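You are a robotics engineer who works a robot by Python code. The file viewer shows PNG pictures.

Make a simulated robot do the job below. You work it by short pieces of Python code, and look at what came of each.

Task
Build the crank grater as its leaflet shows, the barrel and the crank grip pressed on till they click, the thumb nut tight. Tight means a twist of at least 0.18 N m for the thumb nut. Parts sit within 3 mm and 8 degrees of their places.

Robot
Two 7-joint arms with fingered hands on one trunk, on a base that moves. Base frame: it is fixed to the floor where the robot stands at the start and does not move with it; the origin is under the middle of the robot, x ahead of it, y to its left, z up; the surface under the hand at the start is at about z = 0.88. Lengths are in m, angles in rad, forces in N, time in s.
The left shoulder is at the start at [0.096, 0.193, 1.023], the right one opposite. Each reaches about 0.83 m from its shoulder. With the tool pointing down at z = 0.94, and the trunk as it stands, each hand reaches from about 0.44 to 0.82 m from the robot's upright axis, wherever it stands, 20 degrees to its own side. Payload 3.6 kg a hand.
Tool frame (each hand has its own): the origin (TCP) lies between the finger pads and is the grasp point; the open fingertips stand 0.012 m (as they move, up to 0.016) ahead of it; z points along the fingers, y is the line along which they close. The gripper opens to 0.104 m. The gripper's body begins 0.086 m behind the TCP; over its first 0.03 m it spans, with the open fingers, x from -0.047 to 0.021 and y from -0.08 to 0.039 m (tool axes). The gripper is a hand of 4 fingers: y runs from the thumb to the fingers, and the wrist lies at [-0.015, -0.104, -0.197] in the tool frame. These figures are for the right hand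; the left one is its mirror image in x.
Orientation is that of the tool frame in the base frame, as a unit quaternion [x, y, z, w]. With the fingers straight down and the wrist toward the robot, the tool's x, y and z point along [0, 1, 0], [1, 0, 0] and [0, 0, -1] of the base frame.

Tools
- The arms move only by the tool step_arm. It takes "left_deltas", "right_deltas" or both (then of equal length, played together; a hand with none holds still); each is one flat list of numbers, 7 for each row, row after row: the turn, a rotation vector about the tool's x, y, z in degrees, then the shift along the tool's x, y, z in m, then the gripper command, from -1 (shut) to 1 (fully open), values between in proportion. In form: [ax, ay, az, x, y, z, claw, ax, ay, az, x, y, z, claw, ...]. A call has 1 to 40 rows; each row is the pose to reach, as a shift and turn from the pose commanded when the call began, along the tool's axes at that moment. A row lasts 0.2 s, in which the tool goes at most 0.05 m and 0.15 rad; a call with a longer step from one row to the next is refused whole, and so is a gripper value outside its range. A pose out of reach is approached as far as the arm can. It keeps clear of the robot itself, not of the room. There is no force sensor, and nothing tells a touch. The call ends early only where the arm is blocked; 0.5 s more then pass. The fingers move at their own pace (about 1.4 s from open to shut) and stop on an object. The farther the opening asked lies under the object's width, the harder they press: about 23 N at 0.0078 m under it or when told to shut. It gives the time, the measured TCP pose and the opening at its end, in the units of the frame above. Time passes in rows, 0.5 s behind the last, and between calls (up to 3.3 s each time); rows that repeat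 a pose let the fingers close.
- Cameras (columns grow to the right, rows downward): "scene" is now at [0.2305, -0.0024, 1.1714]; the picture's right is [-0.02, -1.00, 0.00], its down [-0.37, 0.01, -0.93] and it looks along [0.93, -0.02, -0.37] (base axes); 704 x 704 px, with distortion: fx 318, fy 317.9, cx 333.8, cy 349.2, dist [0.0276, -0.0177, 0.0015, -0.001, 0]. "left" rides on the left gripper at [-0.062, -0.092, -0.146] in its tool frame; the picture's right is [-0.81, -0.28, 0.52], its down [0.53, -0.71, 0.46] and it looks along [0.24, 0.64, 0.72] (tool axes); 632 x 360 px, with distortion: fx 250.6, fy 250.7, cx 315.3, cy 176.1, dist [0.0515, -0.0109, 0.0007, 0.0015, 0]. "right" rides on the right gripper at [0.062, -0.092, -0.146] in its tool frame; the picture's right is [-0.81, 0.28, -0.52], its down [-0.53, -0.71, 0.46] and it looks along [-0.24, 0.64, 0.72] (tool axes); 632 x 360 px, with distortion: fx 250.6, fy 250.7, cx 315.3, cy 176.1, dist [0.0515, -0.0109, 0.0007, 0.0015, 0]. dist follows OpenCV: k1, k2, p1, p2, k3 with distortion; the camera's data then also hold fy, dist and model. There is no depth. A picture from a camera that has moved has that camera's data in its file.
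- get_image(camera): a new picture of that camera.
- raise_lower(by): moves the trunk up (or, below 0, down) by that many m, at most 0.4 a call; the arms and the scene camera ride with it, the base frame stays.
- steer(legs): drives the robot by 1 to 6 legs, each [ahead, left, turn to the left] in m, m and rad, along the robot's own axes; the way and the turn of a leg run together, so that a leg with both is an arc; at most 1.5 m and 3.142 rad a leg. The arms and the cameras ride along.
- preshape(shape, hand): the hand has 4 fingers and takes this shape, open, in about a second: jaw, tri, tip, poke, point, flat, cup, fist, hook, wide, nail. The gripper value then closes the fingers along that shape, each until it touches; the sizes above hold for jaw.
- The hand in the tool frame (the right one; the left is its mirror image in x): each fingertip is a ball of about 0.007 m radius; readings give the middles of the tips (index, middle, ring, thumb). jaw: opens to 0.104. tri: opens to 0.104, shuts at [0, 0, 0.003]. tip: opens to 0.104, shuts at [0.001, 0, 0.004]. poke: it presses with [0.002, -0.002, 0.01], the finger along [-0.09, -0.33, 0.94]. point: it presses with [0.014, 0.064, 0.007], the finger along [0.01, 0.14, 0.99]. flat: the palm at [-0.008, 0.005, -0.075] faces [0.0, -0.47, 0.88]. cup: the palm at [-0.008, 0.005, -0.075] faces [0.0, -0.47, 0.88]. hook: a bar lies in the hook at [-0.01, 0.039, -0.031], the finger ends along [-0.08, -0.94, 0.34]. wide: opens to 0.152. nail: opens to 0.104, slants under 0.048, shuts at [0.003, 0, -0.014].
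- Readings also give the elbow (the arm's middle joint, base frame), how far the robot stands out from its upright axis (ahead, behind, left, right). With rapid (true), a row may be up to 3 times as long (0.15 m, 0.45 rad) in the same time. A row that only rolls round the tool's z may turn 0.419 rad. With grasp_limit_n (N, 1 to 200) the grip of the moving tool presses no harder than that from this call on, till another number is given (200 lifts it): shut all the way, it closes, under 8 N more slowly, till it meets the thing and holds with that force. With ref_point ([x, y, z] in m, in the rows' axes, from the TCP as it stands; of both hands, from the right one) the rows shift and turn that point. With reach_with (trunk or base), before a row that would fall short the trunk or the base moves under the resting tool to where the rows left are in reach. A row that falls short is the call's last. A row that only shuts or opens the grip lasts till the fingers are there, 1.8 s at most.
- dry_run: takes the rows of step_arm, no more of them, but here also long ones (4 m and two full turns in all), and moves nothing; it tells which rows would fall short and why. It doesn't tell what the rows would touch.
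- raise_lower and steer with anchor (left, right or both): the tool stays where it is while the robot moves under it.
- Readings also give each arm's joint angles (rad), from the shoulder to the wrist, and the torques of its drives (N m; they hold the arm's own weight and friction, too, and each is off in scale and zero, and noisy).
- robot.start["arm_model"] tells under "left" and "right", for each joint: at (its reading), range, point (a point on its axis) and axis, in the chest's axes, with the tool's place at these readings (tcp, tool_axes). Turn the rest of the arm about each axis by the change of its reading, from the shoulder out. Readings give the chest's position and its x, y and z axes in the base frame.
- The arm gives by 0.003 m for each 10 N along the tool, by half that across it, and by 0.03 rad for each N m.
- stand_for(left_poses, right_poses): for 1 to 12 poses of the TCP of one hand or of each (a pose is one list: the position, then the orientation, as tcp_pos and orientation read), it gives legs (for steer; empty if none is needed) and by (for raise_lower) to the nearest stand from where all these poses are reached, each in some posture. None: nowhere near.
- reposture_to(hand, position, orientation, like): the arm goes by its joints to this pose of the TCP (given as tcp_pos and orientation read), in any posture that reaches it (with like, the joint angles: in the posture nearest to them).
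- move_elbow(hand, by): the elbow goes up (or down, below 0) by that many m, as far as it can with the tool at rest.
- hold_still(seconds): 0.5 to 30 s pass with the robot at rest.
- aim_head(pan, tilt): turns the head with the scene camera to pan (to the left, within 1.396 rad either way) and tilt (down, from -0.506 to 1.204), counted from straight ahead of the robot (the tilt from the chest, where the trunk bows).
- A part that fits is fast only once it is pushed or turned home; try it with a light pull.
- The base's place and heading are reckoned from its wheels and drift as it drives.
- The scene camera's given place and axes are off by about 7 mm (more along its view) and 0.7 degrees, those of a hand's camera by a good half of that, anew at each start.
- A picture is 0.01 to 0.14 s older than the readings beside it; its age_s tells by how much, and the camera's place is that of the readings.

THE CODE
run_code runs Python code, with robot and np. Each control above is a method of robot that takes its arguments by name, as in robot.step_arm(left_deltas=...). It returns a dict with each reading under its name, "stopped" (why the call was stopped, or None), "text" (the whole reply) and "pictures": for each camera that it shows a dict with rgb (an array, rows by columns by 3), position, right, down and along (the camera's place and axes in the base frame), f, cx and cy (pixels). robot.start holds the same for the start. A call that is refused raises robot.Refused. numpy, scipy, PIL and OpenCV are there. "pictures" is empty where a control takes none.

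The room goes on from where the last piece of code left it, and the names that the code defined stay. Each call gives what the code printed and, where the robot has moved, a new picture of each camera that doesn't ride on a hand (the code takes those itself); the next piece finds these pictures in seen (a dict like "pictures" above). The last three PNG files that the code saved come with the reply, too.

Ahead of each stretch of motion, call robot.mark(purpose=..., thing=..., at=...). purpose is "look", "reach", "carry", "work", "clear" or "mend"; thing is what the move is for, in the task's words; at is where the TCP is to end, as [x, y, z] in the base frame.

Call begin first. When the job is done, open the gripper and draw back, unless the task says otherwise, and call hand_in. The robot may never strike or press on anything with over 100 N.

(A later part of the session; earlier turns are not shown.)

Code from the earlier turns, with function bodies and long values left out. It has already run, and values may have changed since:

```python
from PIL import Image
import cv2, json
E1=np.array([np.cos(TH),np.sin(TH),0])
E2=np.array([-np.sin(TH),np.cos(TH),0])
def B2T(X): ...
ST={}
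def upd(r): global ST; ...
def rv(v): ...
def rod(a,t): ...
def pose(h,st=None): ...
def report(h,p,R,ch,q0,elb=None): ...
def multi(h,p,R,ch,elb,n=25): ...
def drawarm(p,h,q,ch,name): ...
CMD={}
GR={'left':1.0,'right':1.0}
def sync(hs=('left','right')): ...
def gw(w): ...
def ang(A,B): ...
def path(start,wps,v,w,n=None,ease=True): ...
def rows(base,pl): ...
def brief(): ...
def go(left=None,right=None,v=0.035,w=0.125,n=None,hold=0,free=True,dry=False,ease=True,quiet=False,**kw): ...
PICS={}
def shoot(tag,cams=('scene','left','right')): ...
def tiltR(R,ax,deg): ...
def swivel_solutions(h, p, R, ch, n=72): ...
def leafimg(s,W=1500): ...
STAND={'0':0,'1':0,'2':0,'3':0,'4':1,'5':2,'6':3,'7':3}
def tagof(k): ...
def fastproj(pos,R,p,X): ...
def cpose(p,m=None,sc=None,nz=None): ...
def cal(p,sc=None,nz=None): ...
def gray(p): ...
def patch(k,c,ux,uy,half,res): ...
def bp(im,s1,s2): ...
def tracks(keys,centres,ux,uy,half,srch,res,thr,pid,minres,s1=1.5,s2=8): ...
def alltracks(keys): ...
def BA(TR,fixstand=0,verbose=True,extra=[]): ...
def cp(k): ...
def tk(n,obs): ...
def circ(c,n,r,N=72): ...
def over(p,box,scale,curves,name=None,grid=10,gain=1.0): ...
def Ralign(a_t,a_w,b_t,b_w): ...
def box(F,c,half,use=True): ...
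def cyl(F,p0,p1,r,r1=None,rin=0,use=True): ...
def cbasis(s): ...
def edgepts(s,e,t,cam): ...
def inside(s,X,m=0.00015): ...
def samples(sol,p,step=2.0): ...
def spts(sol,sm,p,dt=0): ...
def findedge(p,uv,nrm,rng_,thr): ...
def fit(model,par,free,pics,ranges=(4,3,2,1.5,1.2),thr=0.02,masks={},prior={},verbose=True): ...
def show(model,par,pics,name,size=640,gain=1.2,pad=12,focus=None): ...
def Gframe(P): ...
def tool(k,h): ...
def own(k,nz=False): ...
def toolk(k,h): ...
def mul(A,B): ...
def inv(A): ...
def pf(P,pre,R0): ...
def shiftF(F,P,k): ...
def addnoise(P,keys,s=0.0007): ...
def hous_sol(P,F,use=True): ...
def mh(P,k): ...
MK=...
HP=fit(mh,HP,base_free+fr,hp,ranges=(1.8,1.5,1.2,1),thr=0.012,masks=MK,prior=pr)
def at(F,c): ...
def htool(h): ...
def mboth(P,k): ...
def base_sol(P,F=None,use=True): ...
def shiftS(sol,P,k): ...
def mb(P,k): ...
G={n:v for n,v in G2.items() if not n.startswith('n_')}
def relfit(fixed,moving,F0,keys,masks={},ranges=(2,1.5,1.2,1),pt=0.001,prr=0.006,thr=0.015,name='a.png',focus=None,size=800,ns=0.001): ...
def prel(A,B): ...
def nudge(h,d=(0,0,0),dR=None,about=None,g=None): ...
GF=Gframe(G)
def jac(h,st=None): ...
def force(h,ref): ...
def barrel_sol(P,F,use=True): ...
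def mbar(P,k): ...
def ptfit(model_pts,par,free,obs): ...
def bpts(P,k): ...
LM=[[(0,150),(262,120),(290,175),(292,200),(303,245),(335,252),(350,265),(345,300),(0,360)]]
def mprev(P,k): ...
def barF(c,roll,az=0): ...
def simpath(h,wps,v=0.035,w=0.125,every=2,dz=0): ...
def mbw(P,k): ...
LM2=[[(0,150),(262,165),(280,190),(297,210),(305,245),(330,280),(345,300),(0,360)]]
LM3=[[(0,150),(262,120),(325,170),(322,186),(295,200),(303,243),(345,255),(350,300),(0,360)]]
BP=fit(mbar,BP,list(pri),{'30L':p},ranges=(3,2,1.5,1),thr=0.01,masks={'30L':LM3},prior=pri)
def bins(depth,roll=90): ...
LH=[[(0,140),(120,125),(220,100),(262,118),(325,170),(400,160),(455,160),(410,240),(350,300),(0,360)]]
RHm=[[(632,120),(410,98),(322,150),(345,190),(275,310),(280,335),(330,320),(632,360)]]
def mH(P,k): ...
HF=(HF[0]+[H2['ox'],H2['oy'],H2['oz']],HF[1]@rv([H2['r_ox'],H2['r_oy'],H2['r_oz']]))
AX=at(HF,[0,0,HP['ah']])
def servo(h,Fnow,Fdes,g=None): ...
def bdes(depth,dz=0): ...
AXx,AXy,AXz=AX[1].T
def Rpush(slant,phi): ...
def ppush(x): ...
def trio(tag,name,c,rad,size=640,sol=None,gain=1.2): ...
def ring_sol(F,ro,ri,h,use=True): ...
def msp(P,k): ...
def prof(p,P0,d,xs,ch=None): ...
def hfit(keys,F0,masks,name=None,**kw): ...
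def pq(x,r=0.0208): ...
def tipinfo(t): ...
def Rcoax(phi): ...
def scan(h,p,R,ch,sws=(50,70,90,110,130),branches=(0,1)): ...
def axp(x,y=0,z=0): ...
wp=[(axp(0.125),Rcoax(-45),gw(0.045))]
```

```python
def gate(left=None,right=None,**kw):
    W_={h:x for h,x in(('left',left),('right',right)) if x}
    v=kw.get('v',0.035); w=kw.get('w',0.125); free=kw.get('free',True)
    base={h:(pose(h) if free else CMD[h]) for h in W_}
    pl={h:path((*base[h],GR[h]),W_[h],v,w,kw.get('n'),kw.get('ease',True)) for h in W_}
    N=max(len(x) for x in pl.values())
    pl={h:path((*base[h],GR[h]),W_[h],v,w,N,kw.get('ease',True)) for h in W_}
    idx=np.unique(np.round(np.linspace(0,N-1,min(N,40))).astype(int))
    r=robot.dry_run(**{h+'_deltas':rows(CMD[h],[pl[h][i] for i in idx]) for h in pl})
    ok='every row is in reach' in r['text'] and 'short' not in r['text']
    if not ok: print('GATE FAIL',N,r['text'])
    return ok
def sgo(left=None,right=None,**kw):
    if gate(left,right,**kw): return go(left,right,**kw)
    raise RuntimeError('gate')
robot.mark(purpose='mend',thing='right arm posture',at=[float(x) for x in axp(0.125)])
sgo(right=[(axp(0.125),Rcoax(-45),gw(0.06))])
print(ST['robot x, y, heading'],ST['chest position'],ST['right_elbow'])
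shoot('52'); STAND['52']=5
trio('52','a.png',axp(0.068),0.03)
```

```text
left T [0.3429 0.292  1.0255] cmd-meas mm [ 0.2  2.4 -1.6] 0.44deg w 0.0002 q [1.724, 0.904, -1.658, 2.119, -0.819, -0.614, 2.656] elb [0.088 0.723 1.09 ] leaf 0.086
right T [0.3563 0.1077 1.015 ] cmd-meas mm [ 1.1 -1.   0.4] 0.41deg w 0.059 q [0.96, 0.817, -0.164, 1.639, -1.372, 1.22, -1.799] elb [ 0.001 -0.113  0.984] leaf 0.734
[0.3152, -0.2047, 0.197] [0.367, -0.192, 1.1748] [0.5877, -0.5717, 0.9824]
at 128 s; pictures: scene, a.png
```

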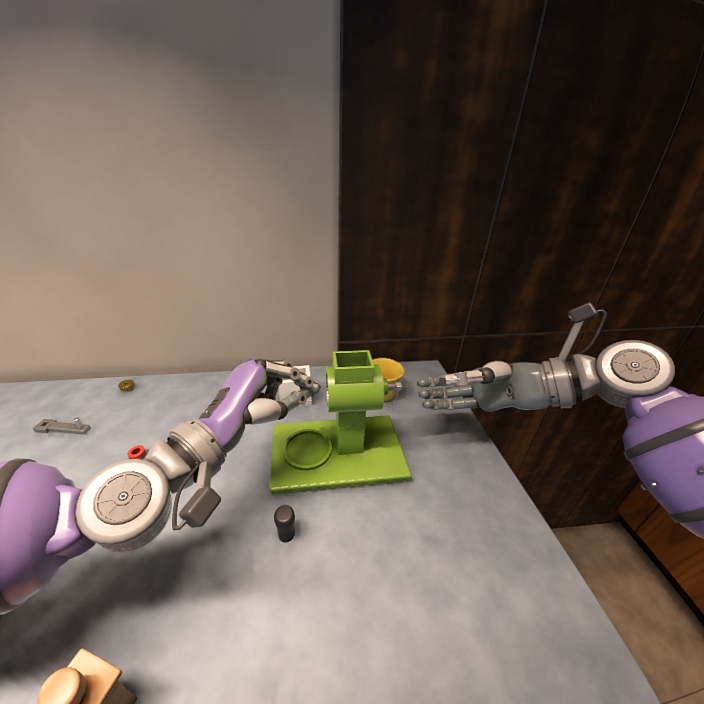

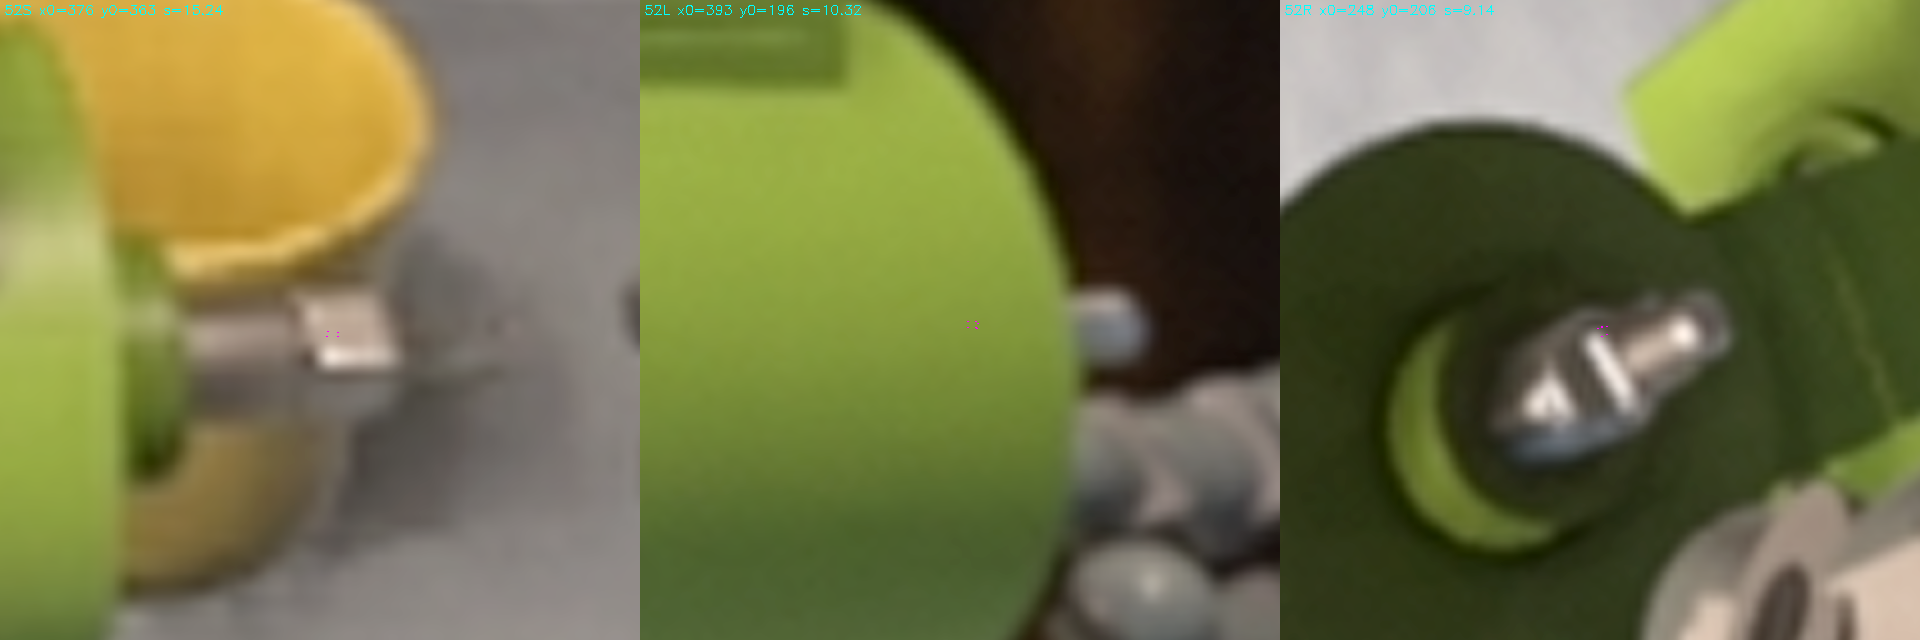

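```python
import copy
def shiftimg(k0,k1,box):
    x0,y0,x1,y1=box; a=cv2.cvtColor(PICS[k0]['rgb'],cv2.COLOR_RGB2GRAY)[y0:y1,x0:x1].astype(np.float32); b=cv2.cvtColor(PICS[k1]['rgb'],cv2.COLOR_RGB2GRAY)[y0:y1,x0:x1].astype(np.float32)
    W=np.eye(2,3,dtype=np.float32); cc,W=cv2.findTransformECC(a,b,W,cv2.MOTION_TRANSLATION,(3,100,1e-5),None,1); return np.round(W[:,2],2),round(cc,3)
for k in ['45S','48S','50S','51S']:
    print(k,'grip',shiftimg(k,'52S',(268,500,302,548)),'plate',shiftimg(k,'52S',(265,440,420,497)),'nut',shiftimg(k,'52S',(110,372,145,398)),'collar',shiftimg(k,'52S',(328,345,378,372)),'wall',shiftimg(k,'52S',(320,100,600,300)))
print('HF',B2T(HF[0]),np.round(HF[1],3))
print(LM,LM2,LM3,LH,RHm,MK.keys())
show(lambda P,k:hous_sol(HP,HF),{}, {k:own(k) for k in['52S','52L','52R']},'a.png')
```

```text
45S grip (array([-1.19, -0.07], dtype=float32), 0.988) plate (array([-1.63, -0.24], dtype=float32), 0.895) nut (array([-1.02,  0.15], dtype=float32), 0.963) collar (array([-2.06, -0.02], dtype=float32), 0.865) wall (array([-1.18, -0.68], dtype=float32), 0.948)
48S grip (array([-0.88, -0.13], dtype=float32), 0.981) plate (array([-1.62, -0.14], dtype=float32), 0.84) nut (array([-0.45,  0.32], dtype=float32), 0.814) collar (array([-4.5 ,  0.82], dtype=float32), 0.834) wall (array([-1.07, -0.95], dtype=float32), 0.91)
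50S grip (array([-0.92,  0.49], dtype=float32), 0.966) plate (array([-0.72,  0.18], dtype=float32), 0.91) nut (array([-0.98,  0.25], dtype=float32), 0.938) collar (array([-1.22,  0.32], dtype=float32), 0.811) wall (array([-0.84,  0.16], dtype=float32), 0.994)
51S grip (array([-0.02, -0.  ], dtype=float32), 0.999) plate (array([-0.03, -0.03], dtype=float32), 0.998) nut (array([-0.04,  0.02], dtype=float32), 0.995) collar (array([-0.05, -0.02], dtype=float32), 0.999) wall (array([-0.03, -0.1 ], dtype=float32), 0.999)
HF [0.3566 0.2322 0.9589] [[ 0.211  0.978  0.005]
 [-0.978  0.211 -0.007]
 [-0.008 -0.003  1.   ]]
[[(0, 150), (262, 120), (290, 175), (292, 200), (303, 245), (335, 252), (350, 265), (345, 300), (0, 360)]] [[(0, 150), (262, 165), (280, 190), (297, 210), (305, 245), (330, 280), (345, 300), (0, 360)]] [[(0, 150), (262, 120), (325, 170), (322, 186), (295, 200), (303, 243), (345, 255), (350, 300), (0, 360)]] [[(0, 140), (120, 125), (220, 100), (262, 118), (325, 170), (400, 160), (455, 160), (410, 240), (350, 300), (0, 360)]] [[(632, 120), (410, 98), (322, 150), (345, 190), (275, 310), (280, 335), (330, 320), (632, 360)]] dict_keys(['17R', '8R', '6R'])
at 128 s; pictures: a.png
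```

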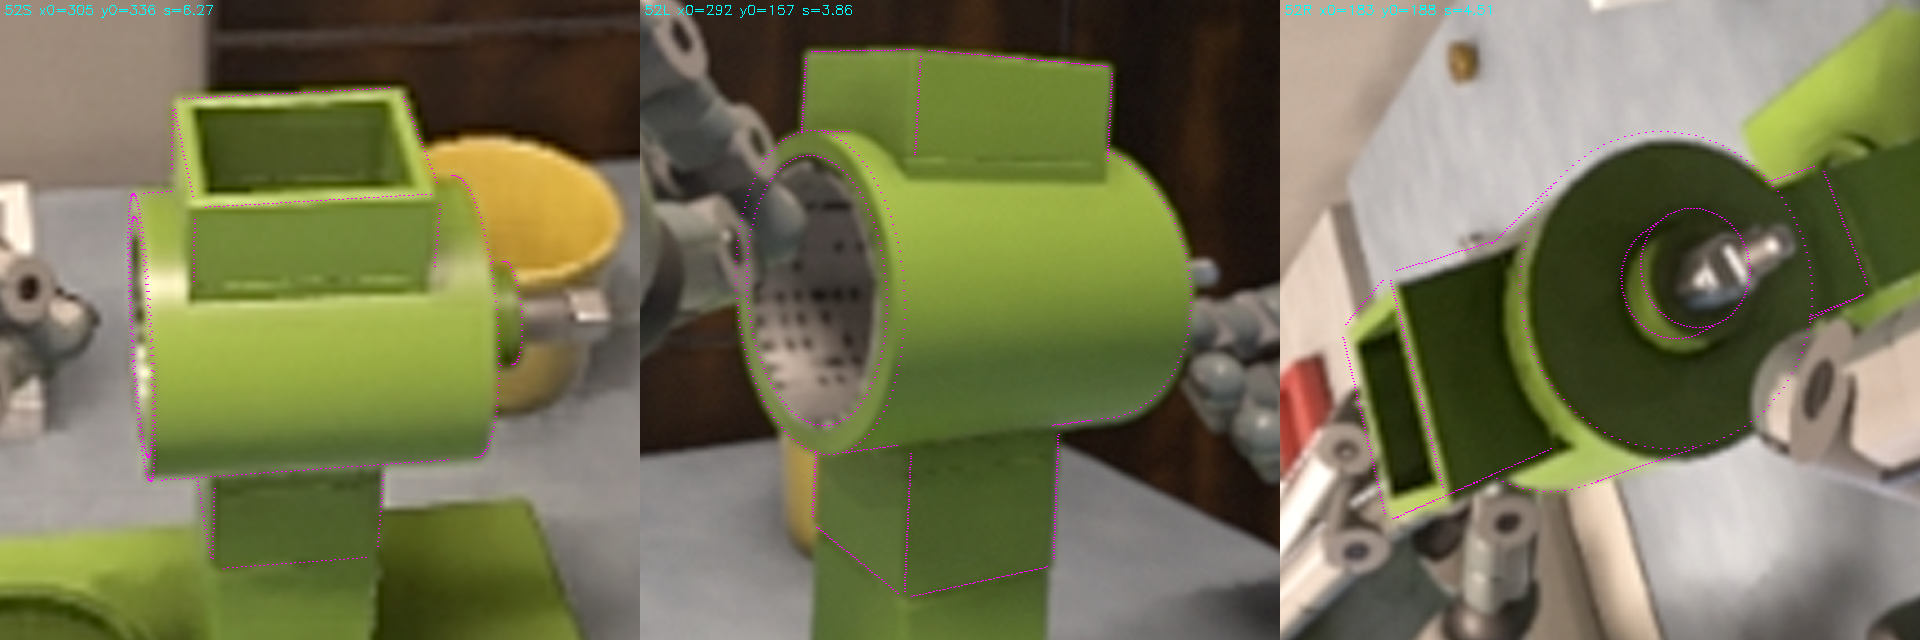

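```python
RH2=[[(632,120),(410,98),(322,150),(345,190),(286,255),(283,285),(330,320),(632,360)]]
def shaft_sol(F,x0,roll):
    Fb=(F[0]+F[1]@np.array([x0,0,HP['ah']]),F[1]@rv([roll,0,0]))
    return [cyl(Fb,[HP['x2']-x0,0,0],[BP['s1'],0,0],BP['sr'],use=[1,4,5])]+barrel_sol(BP,Fb)[2:]
def gfit(keys,F0,x0,roll,masks,name='a.png',extra=None,rad=0.035,ns=0.001,thr=0.015,ranges=(3,2,1.5,1)):
    P=dict(ox=0,oy=0,oz=0,r_ox=0,r_oy=0,r_oz=0,x0=x0,r_roll=roll); P,fr,pr=addnoise(P,keys,ns)
    pr.update(ox=.002,oy=.002,oz=.001,r_ox=.005,r_oy=.005,r_oz=.01,x0=.002,r_roll=.3)
    FF=lambda P:(F0[0]+[P['ox'],P['oy'],P['oz']],F0[1]@rv([P['r_ox'],P['r_oy'],P['r_oz']]))
    m=lambda P,k:shiftS(hous_sol(HP,FF(P))+shaft_sol(FF(P),P['x0'],P['r_roll']),P,k); ps={k:own(k) for k in keys}
    P=fit(m,P,list(P),ps,ranges=ranges,masks=masks,prior=pr,thr=thr)
    if name: show(m,P,ps,name,focus=(axp(0.064),rad))
    return FF(P),P
M52={'52L':[[(0,140),(262,100),(335,205),(335,235),(305,250),(0,360)]],'52R':RH2,'51R':RH2}; M52['51L']=M52['52L']
for r0 in(0.0,0.3,-0.3):
    F1,P1=gfit(['52S','52L','52R','51R'],HF,0.036,r0,M52,name='a%d.png'%int(r0*10+3))
```

```text
ox=-0.97(0.52)  oy=0.84(0.52)  oz=-0.75(0.46)  r_ox=0.34(0.10)  r_oy=-0.53(0.07)  r_oz=-1.71(0.08)  x0=35.04(0.29)  r_roll=-25.81(5.33)  n_52Sx=0.58(0.67)  n_52Sy=-1.34(0.51)  n_52Sz=1.19(0.58)  n_52Lx=-0.74(0.53)  n_52Ly=-0.05(0.52)  n_52Lz=1.18(0.46)  n_52Rx=-0.15(0.51)  n_52Ry=0.30(0.60)  n_52Rz=-1.27(0.47)  n_51Rx=0.07(0.51)  n_51Ry=1.31(0.59)  n_51Rz=-1.85(0.47)
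    52S 241 / 247 med 0.24    52L 326 / 389 med 0.29    52R 279 / 335 med 0.30    51R 311 / 374 med 0.25
ox=-1.00(0.52)  oy=0.82(0.52)  oz=-0.74(0.46)  r_ox=0.34(0.10)  r_oy=-0.52(0.07)  r_oz=-1.72(0.08)  x0=34.89(0.28)  r_roll=0.81(3.41)  n_52Sx=0.48(0.67)  n_52Sy=-1.33(0.51)  n_52Sz=1.18(0.58)  n_52Lx=-0.70(0.53)  n_52Ly=-0.04(0.52)  n_52Lz=1.17(0.46)  n_52Rx=-0.13(0.51)  n_52Ry=0.20(0.60)  n_52Rz=-1.24(0.47)  n_51Rx=0.10(0.51)  n_51Ry=1.37(0.59)  n_51Rz=-1.84(0.47)
    52S 242 / 248 med 0.25    52L 328 / 389 med 0.29    52R 284 / 342 med 0.29    51R 309 / 369 med 0.23
ox=-0.97(0.52)  oy=0.84(0.52)  oz=-0.75(0.46)  r_ox=0.35(0.10)  r_oy=-0.54(0.07)  r_oz=-1.70(0.08)  x0=35.01(0.29)  r_roll=-43.01(6.61)  n_52Sx=0.62(0.67)  n_52Sy=-1.35(0.51)  n_52Sz=1.19(0.58)  n_52Lx=-0.78(0.53)  n_52Ly=-0.03(0.52)  n_52Lz=1.17(0.46)  n_52Rx=-0.15(0.51)  n_52Ry=0.27(0.60)  n_52Rz=-1.27(0.47)  n_51Rx=0.07(0.51)  n_51Ry=1.32(0.59)  n_51Rz=-1.84(0.47)
    52S 241 / 248 med 0.24    52L 328 / 389 med 0.29    52R 277 / 334 med 0.27    51R 308 / 372 med 0.26
at 128 s; pictures: a3.png, a6.png, a0.png
```

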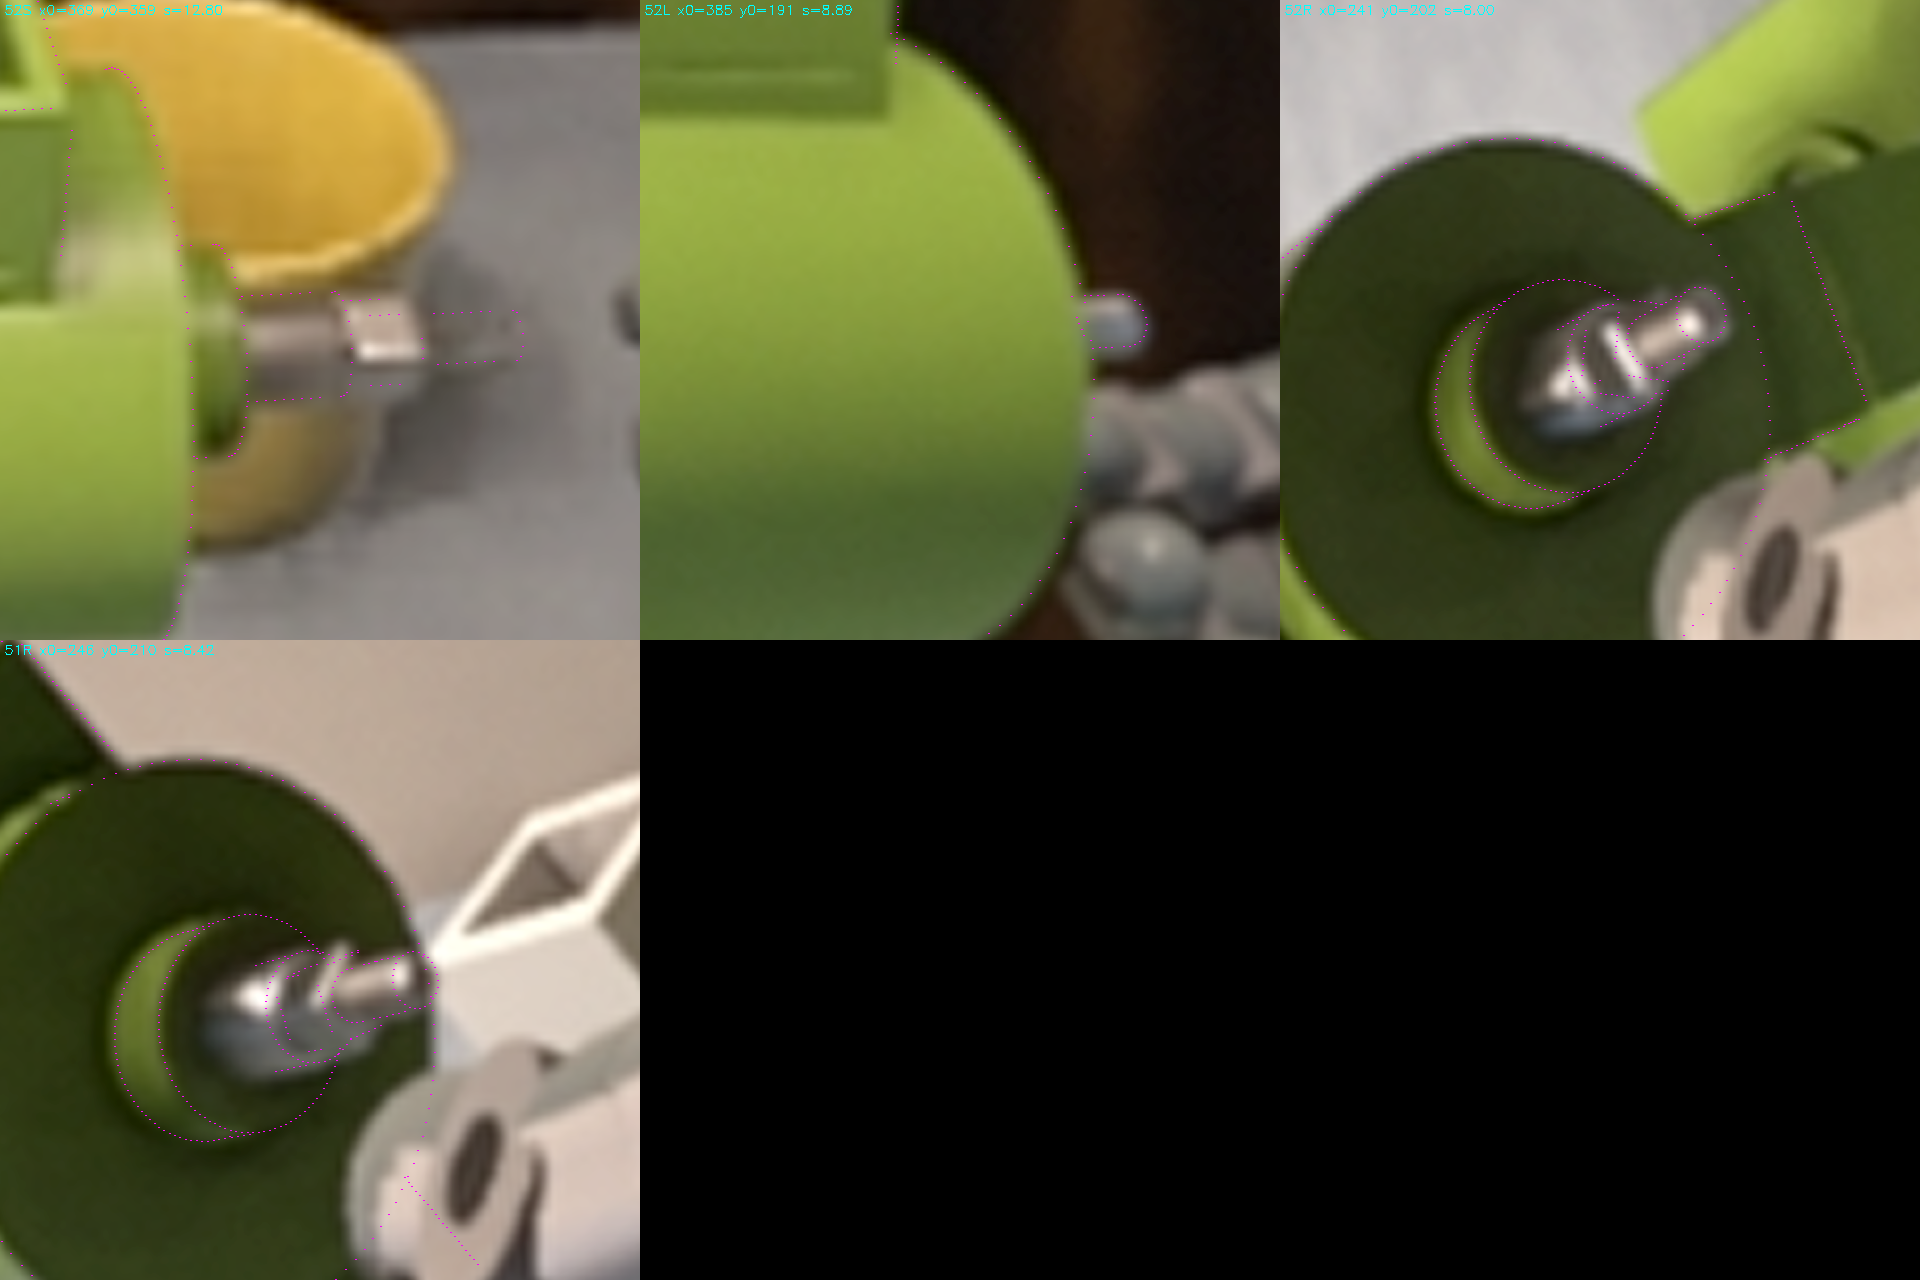

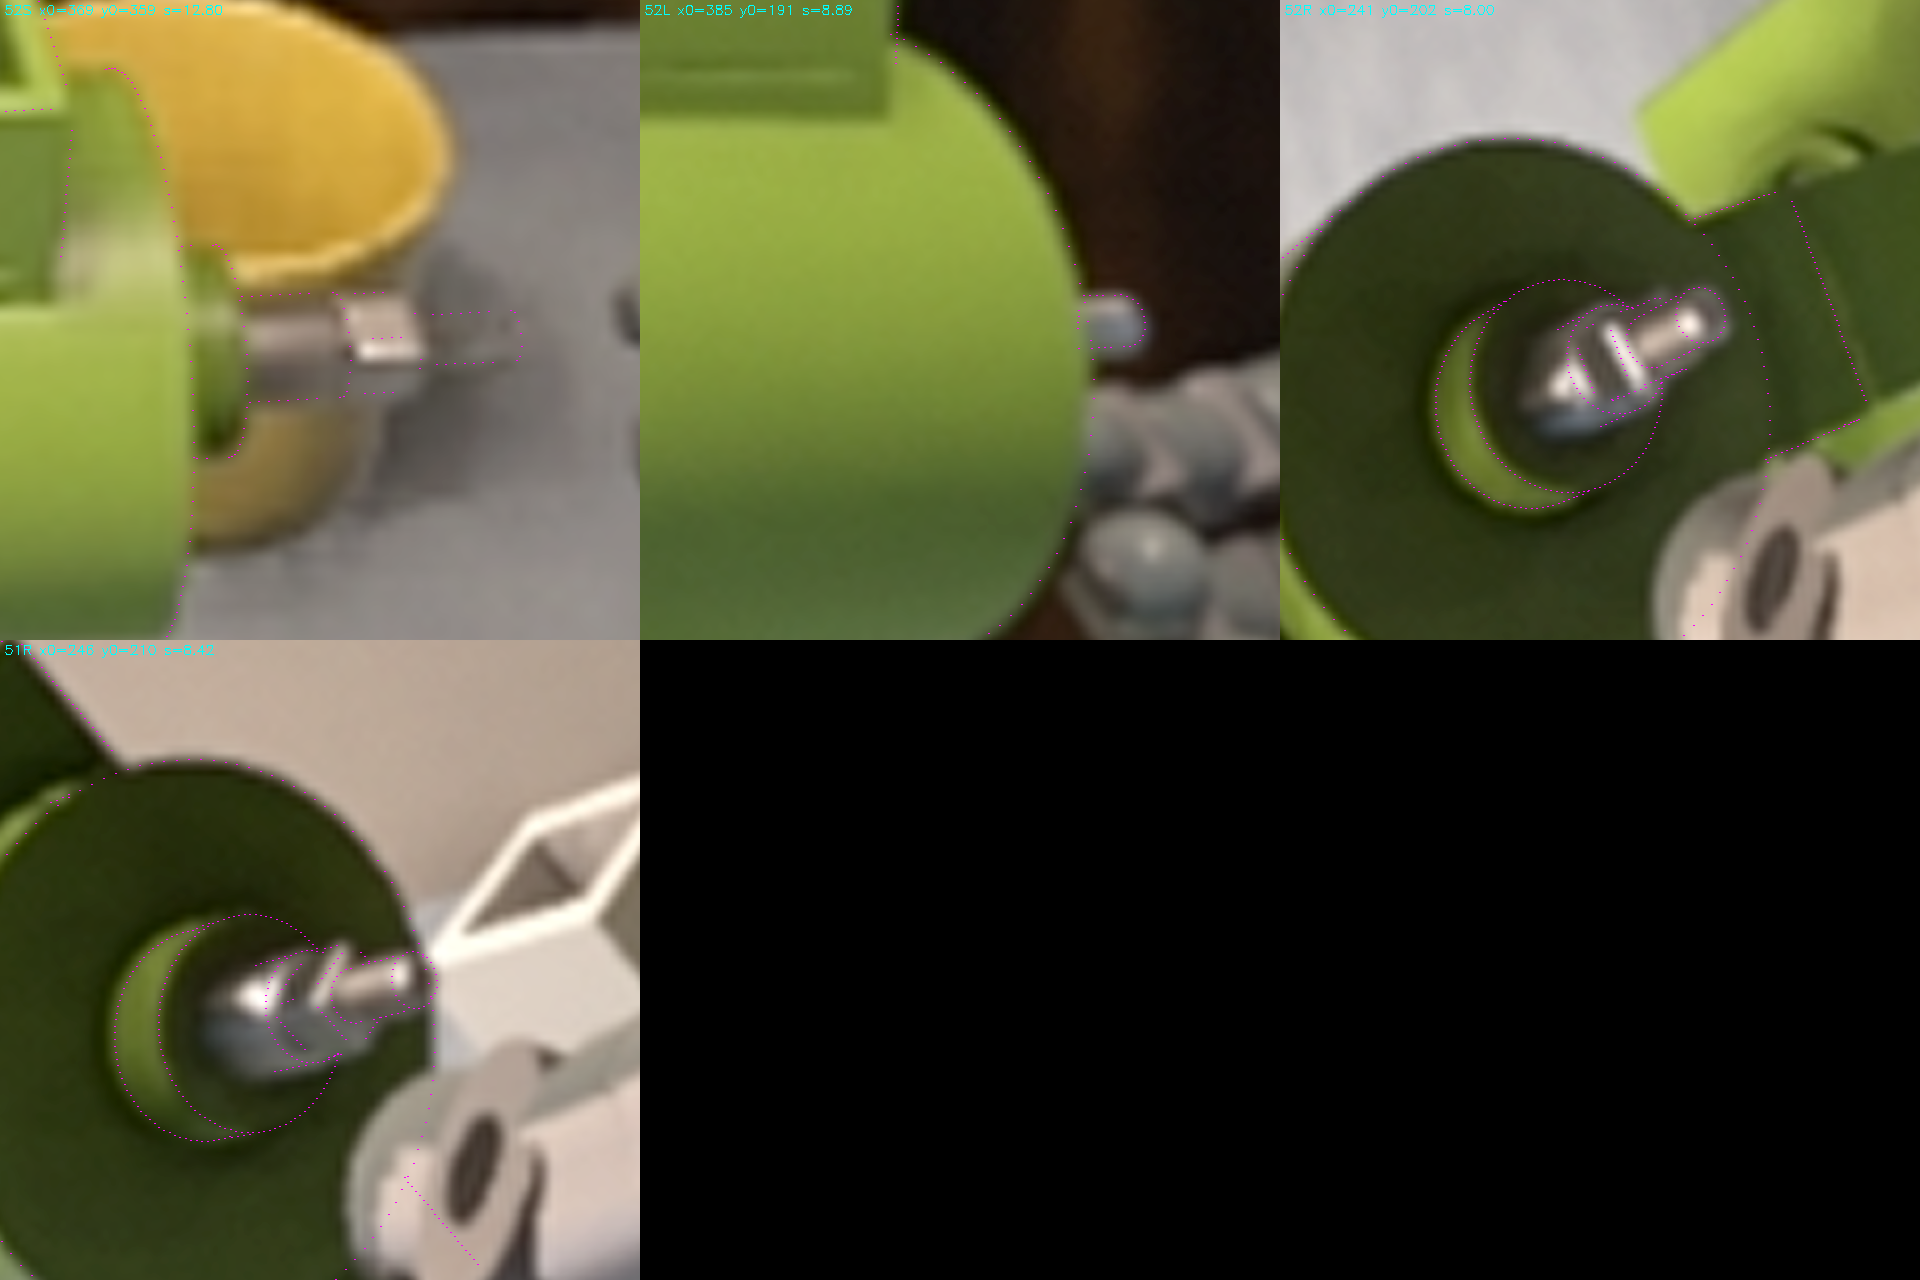

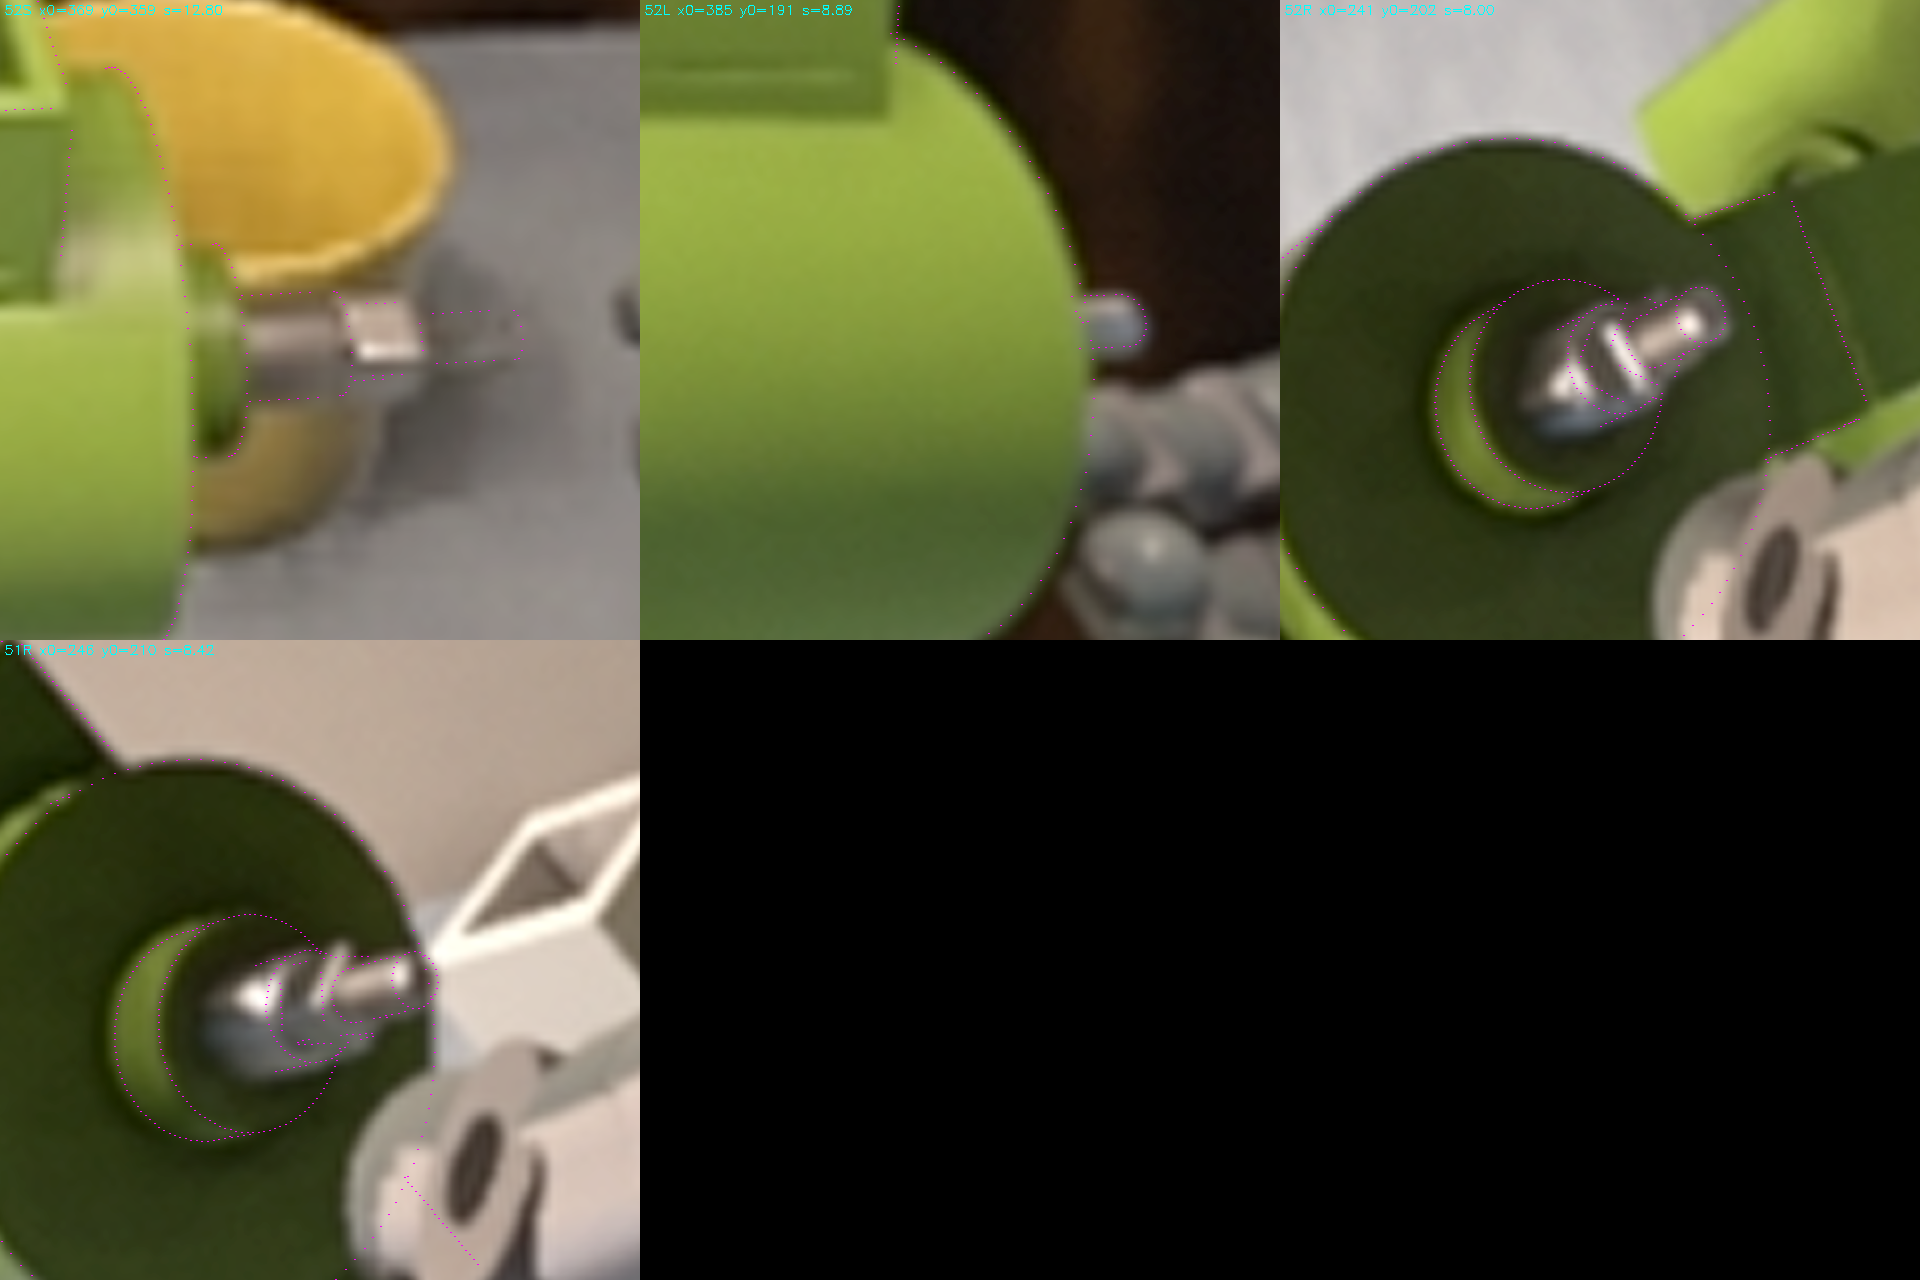

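```python
print({k:round(float(v),4) for k,v in G.items() if not k.startswith('n_')}); print(B2T(GF[0]),np.round(GF[1],3))
def bfit(keys,masks={},name=None):
    P=dict(G); fr=[k for k in P if k in('ta','tb','r_t','gx','gy','r_g','a','b','r_yaw')]
    return P,fr
print(bfit([])[1])
show(lambda P,k:base_sol(G),{}, {k:own(k) for k in['52S','52L','52R']},'a.png')
```

```text
{'ga': 0.3555, 'gb': 0.2319, 'gz': 0.8804, 'r_g': 0.0034, 'px0': -0.1245, 'px1': 0.0837, 'pw': 0.1291, 'pt': 0.0139, 'ch': 0.0762, 'cx': 0.0381, 'cy': 0.0331, 'th': 0.0989, 'tx': 0.0235, 'ty': 0.0171, 'ringx': -0.0674, 'ringh': 0.0048, 'ringr': 0.0373, 'ringri': 0.0366, 'pb': 0.0032}
[0.3555 0.2319 0.8804] [[ 0.21   0.978  0.   ]
 [-0.978  0.21   0.   ]
 [ 0.     0.     1.   ]]
['r_g']
at 128 s; pictures: a.png
```

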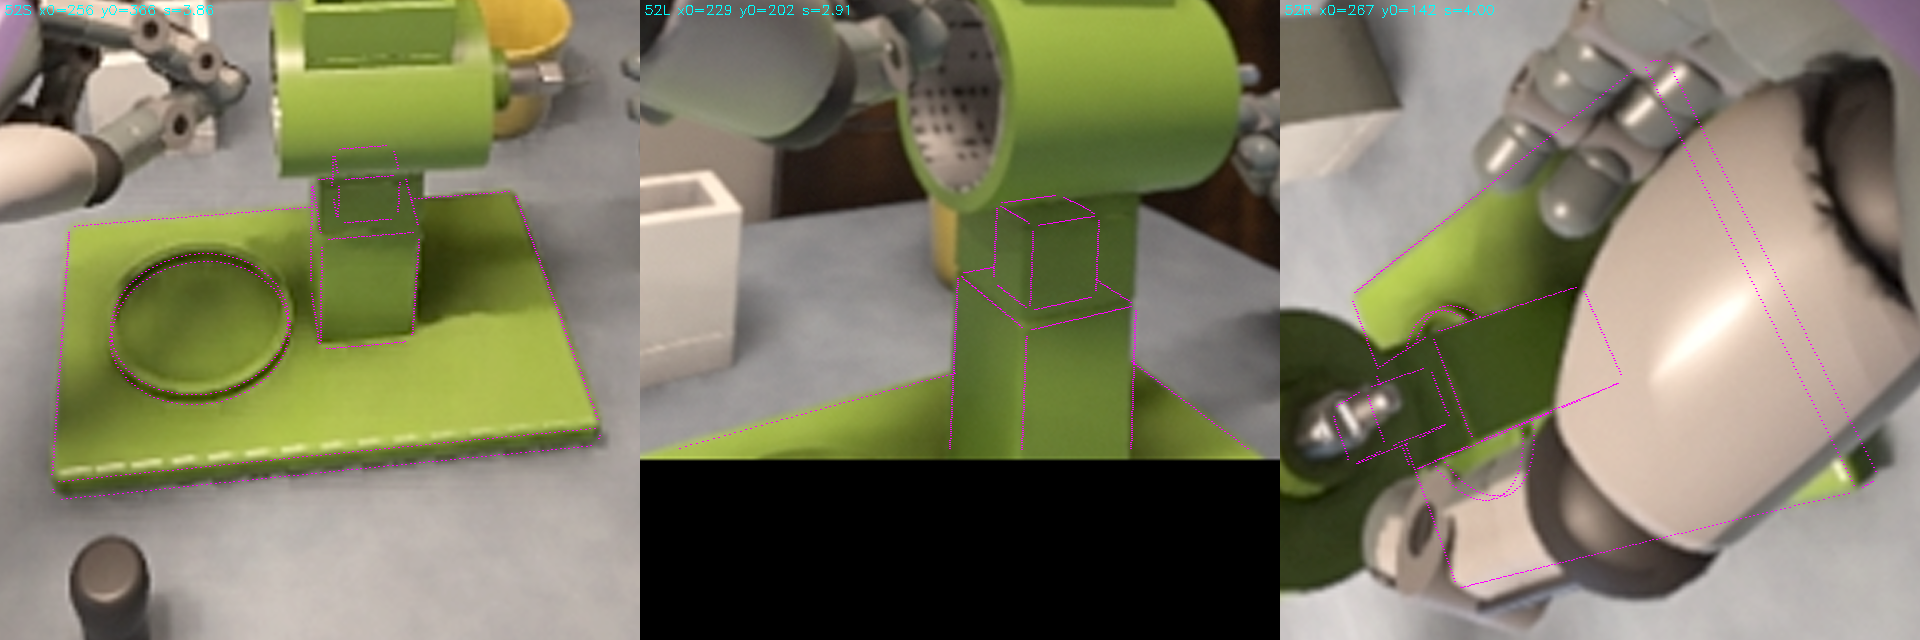

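```python
def setAX(F):
    global HF,AX,AXx,AXy,AXz
    HF=F; AX=at(F,[0,0,HP['ah']]); AXx,AXy,AXz=AX[1].T; print('AX',B2T(AX[0]),'dir',np.round(np.degrees([np.arctan2(AXx@E1,-AXx@E2),np.arcsin(AXx[2])]),2))
setAX(F1)
robot.mark(purpose='reach',thing='barrel shaft (check the click)',at=[float(x) for x in axp(0.065)])
upd(robot.preshape(shape='tri',hand='right')); GR['right']=1
R=Rcoax(-45); off=R@np.array([0.0005,-0.0016,0])+np.array([0.0,-0.0005,0.0008])*0
sgo(right=[(axp(0.085)+off,R,gw(0.04),0.02),(axp(0.0655)+off,R,gw(0.026),0.008)],hold=1)
print(ST['right_fingertips'])
shoot('53'); STAND['53']=5
trio('53','a.png',axp(0.068),0.04)
```

```text
AX [0.3557 0.2333 1.0156] dir [-1.44  0.1 ]
left T [0.3429 0.2921 1.0255] cmd-meas mm [ 0.2  2.3 -1.6] 0.44deg w 0.0002 q [1.724, 0.906, -1.658, 2.121, -0.817, -0.614, 2.655] elb [0.088 0.723 1.09 ] leaf 0.086
right T [0.3535 0.1677 1.017 ] cmd-meas mm [-0.3  0.2  0.2] 0.16deg w 0.0271 q [0.958, 0.764, -0.234, 1.808, -1.541, 1.112, -1.599] elb [ 0.006 -0.1    0.972] leaf 0.670
[[0.0091, 0.0178, 0.0028], [-0.0094, 0.0179, 0.0037], [-0.0246, -0.0072, -0.0563], [0.001, -0.0168, 0.0024]]
at 131 s; pictures: scene, a.png
```

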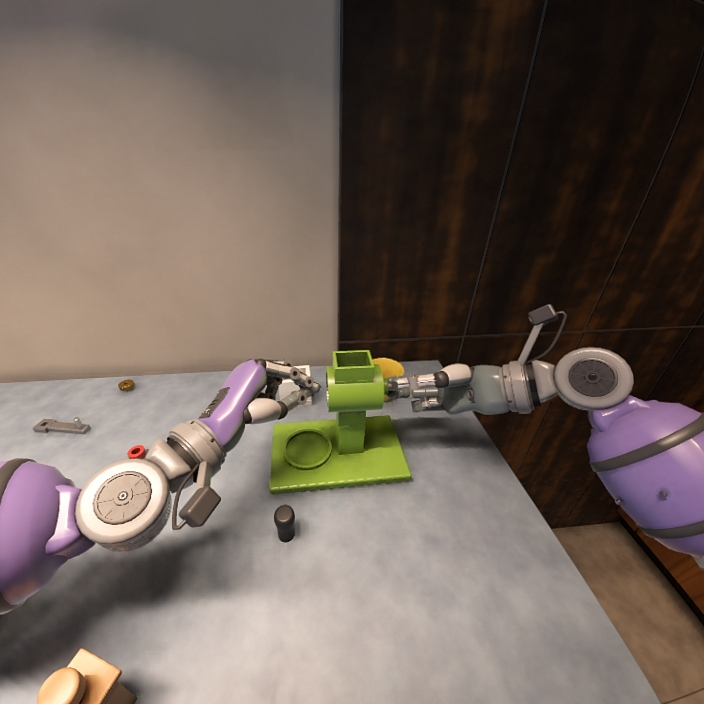

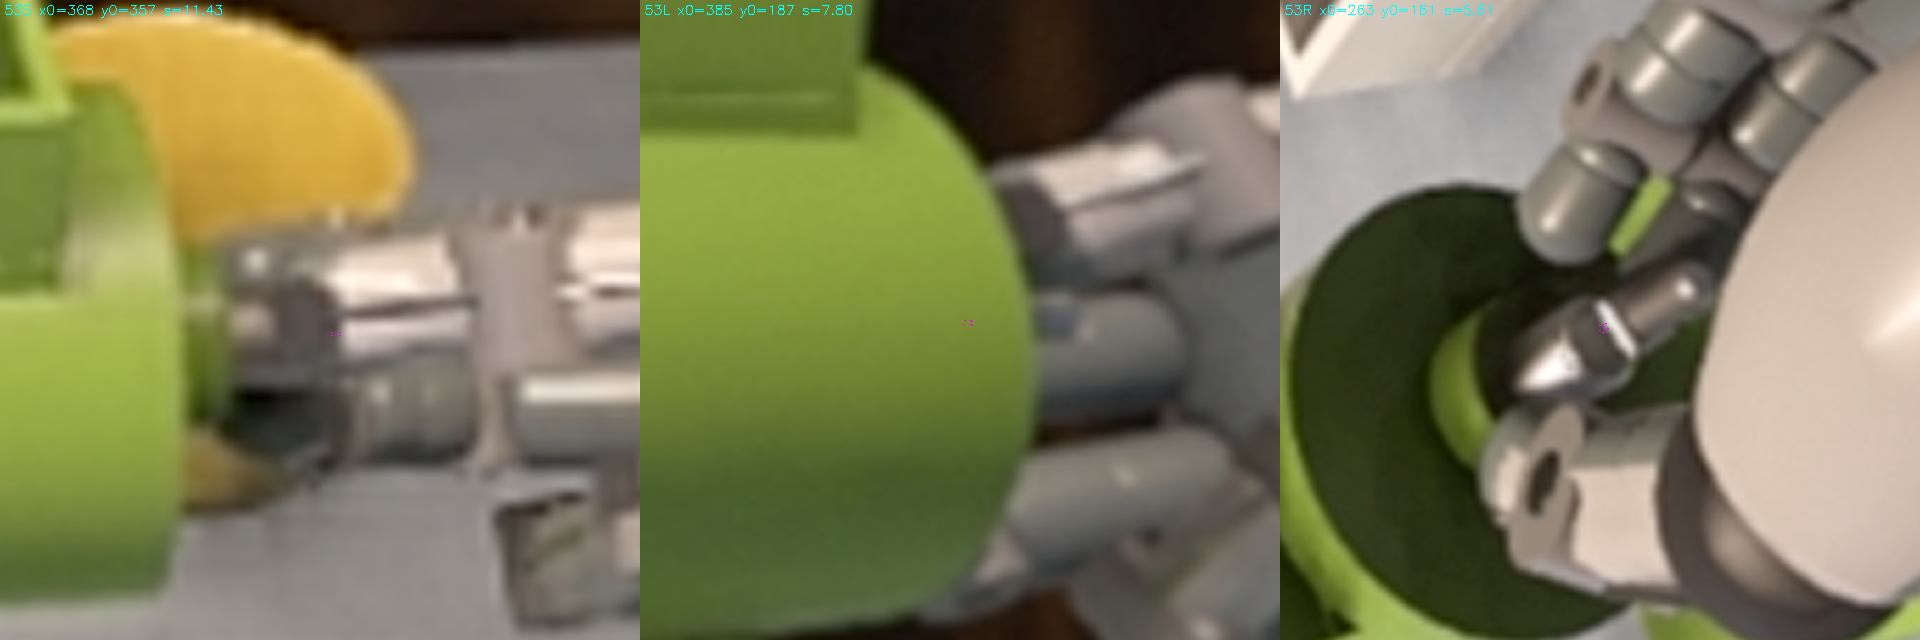

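```python
robot.mark(purpose='work',thing='barrel (light check of the click)',at=[float(x) for x in axp(0.063)])
go(right=[nudge('right',g=-1)],free=False,grasp_limit_n=8,hold=1); print(ST['right_fingertips'])
shoot('54'); STAND['54']=5; ref=ST
go(right=[nudge('right',d=-AXx*0.003,dR=rod(-AXx,np.radians(20)),about=axp(0.06))],free=False,w=0.1); print(ST['right_fingertips']); force('right',ref)
shoot('55'); STAND['55']=5
def cmp(tags,cam,c,rad,name,size=480,gain=1.2):
    show(lambda P,k:[cyl((c,np.eye(3)),[0,0,0],[0,0,.0005],0.0005)],{}, {t+cam:own(t+cam) for t in tags},name,focus=(c,rad),size=size,gain=gain)
cmp(['53','54','55'],'L',axp(-0.03),0.04,'a.png',640); cmp(['53','54','55'],'R',axp(0.065),0.035,'b.png',640)
```

```text
left T [0.3429 0.2921 1.0255] cmd-meas mm [ 0.2  2.3 -1.6] 0.44deg w 0.0002 q [1.724, 0.906, -1.658, 2.119, -0.817, -0.614, 2.655] elb [0.088 0.723 1.09 ] leaf 0.086
right T [0.3538 0.1676 1.0173] cmd-meas mm [-0.6  0.2 -0.1] 0.16deg w 0.0033 q [0.958, 0.763, -0.234, 1.806, -1.541, 1.112, -1.599] elb [ 0.006 -0.1    0.972] leaf 0.671
[[0.0082, 0.006, 0.0042], [-0.0092, 0.0094, 0.0044], [-0.0252, -0.0071, -0.0624], [0.0001, -0.0104, 0.0023]]
left T [0.3429 0.2909 1.0258] cmd-meas mm [ 0.2  3.4 -1.9] 0.44deg w 0.0002 q [1.724, 0.906, -1.658, 2.121, -0.817, -0.614, 2.655] elb [0.088 0.723 1.09 ] leaf 0.086
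right T [0.3556 0.1694 1.0175] cmd-meas mm [-1.7  1.5 -0.1] 0.18deg w 0.0033 q [1.124, 0.773, -0.344, 1.707, -1.478, 1.319, -1.312] elb [ 0.035 -0.1    0.995] leaf 0.670
[[0.0085, 0.0062, 0.0048], [-0.0092, 0.0094, 0.0044], [-0.0253, -0.0045, -0.065], [0.0001, -0.0104, 0.0023]]
right dtau [ 1.2  -1.91 -0.2   0.29  0.25 -0.17  0.01] push N (a,b,z) [1.1 3.5 0. ]
at 135 s; pictures: scene, a.png, b.png
```

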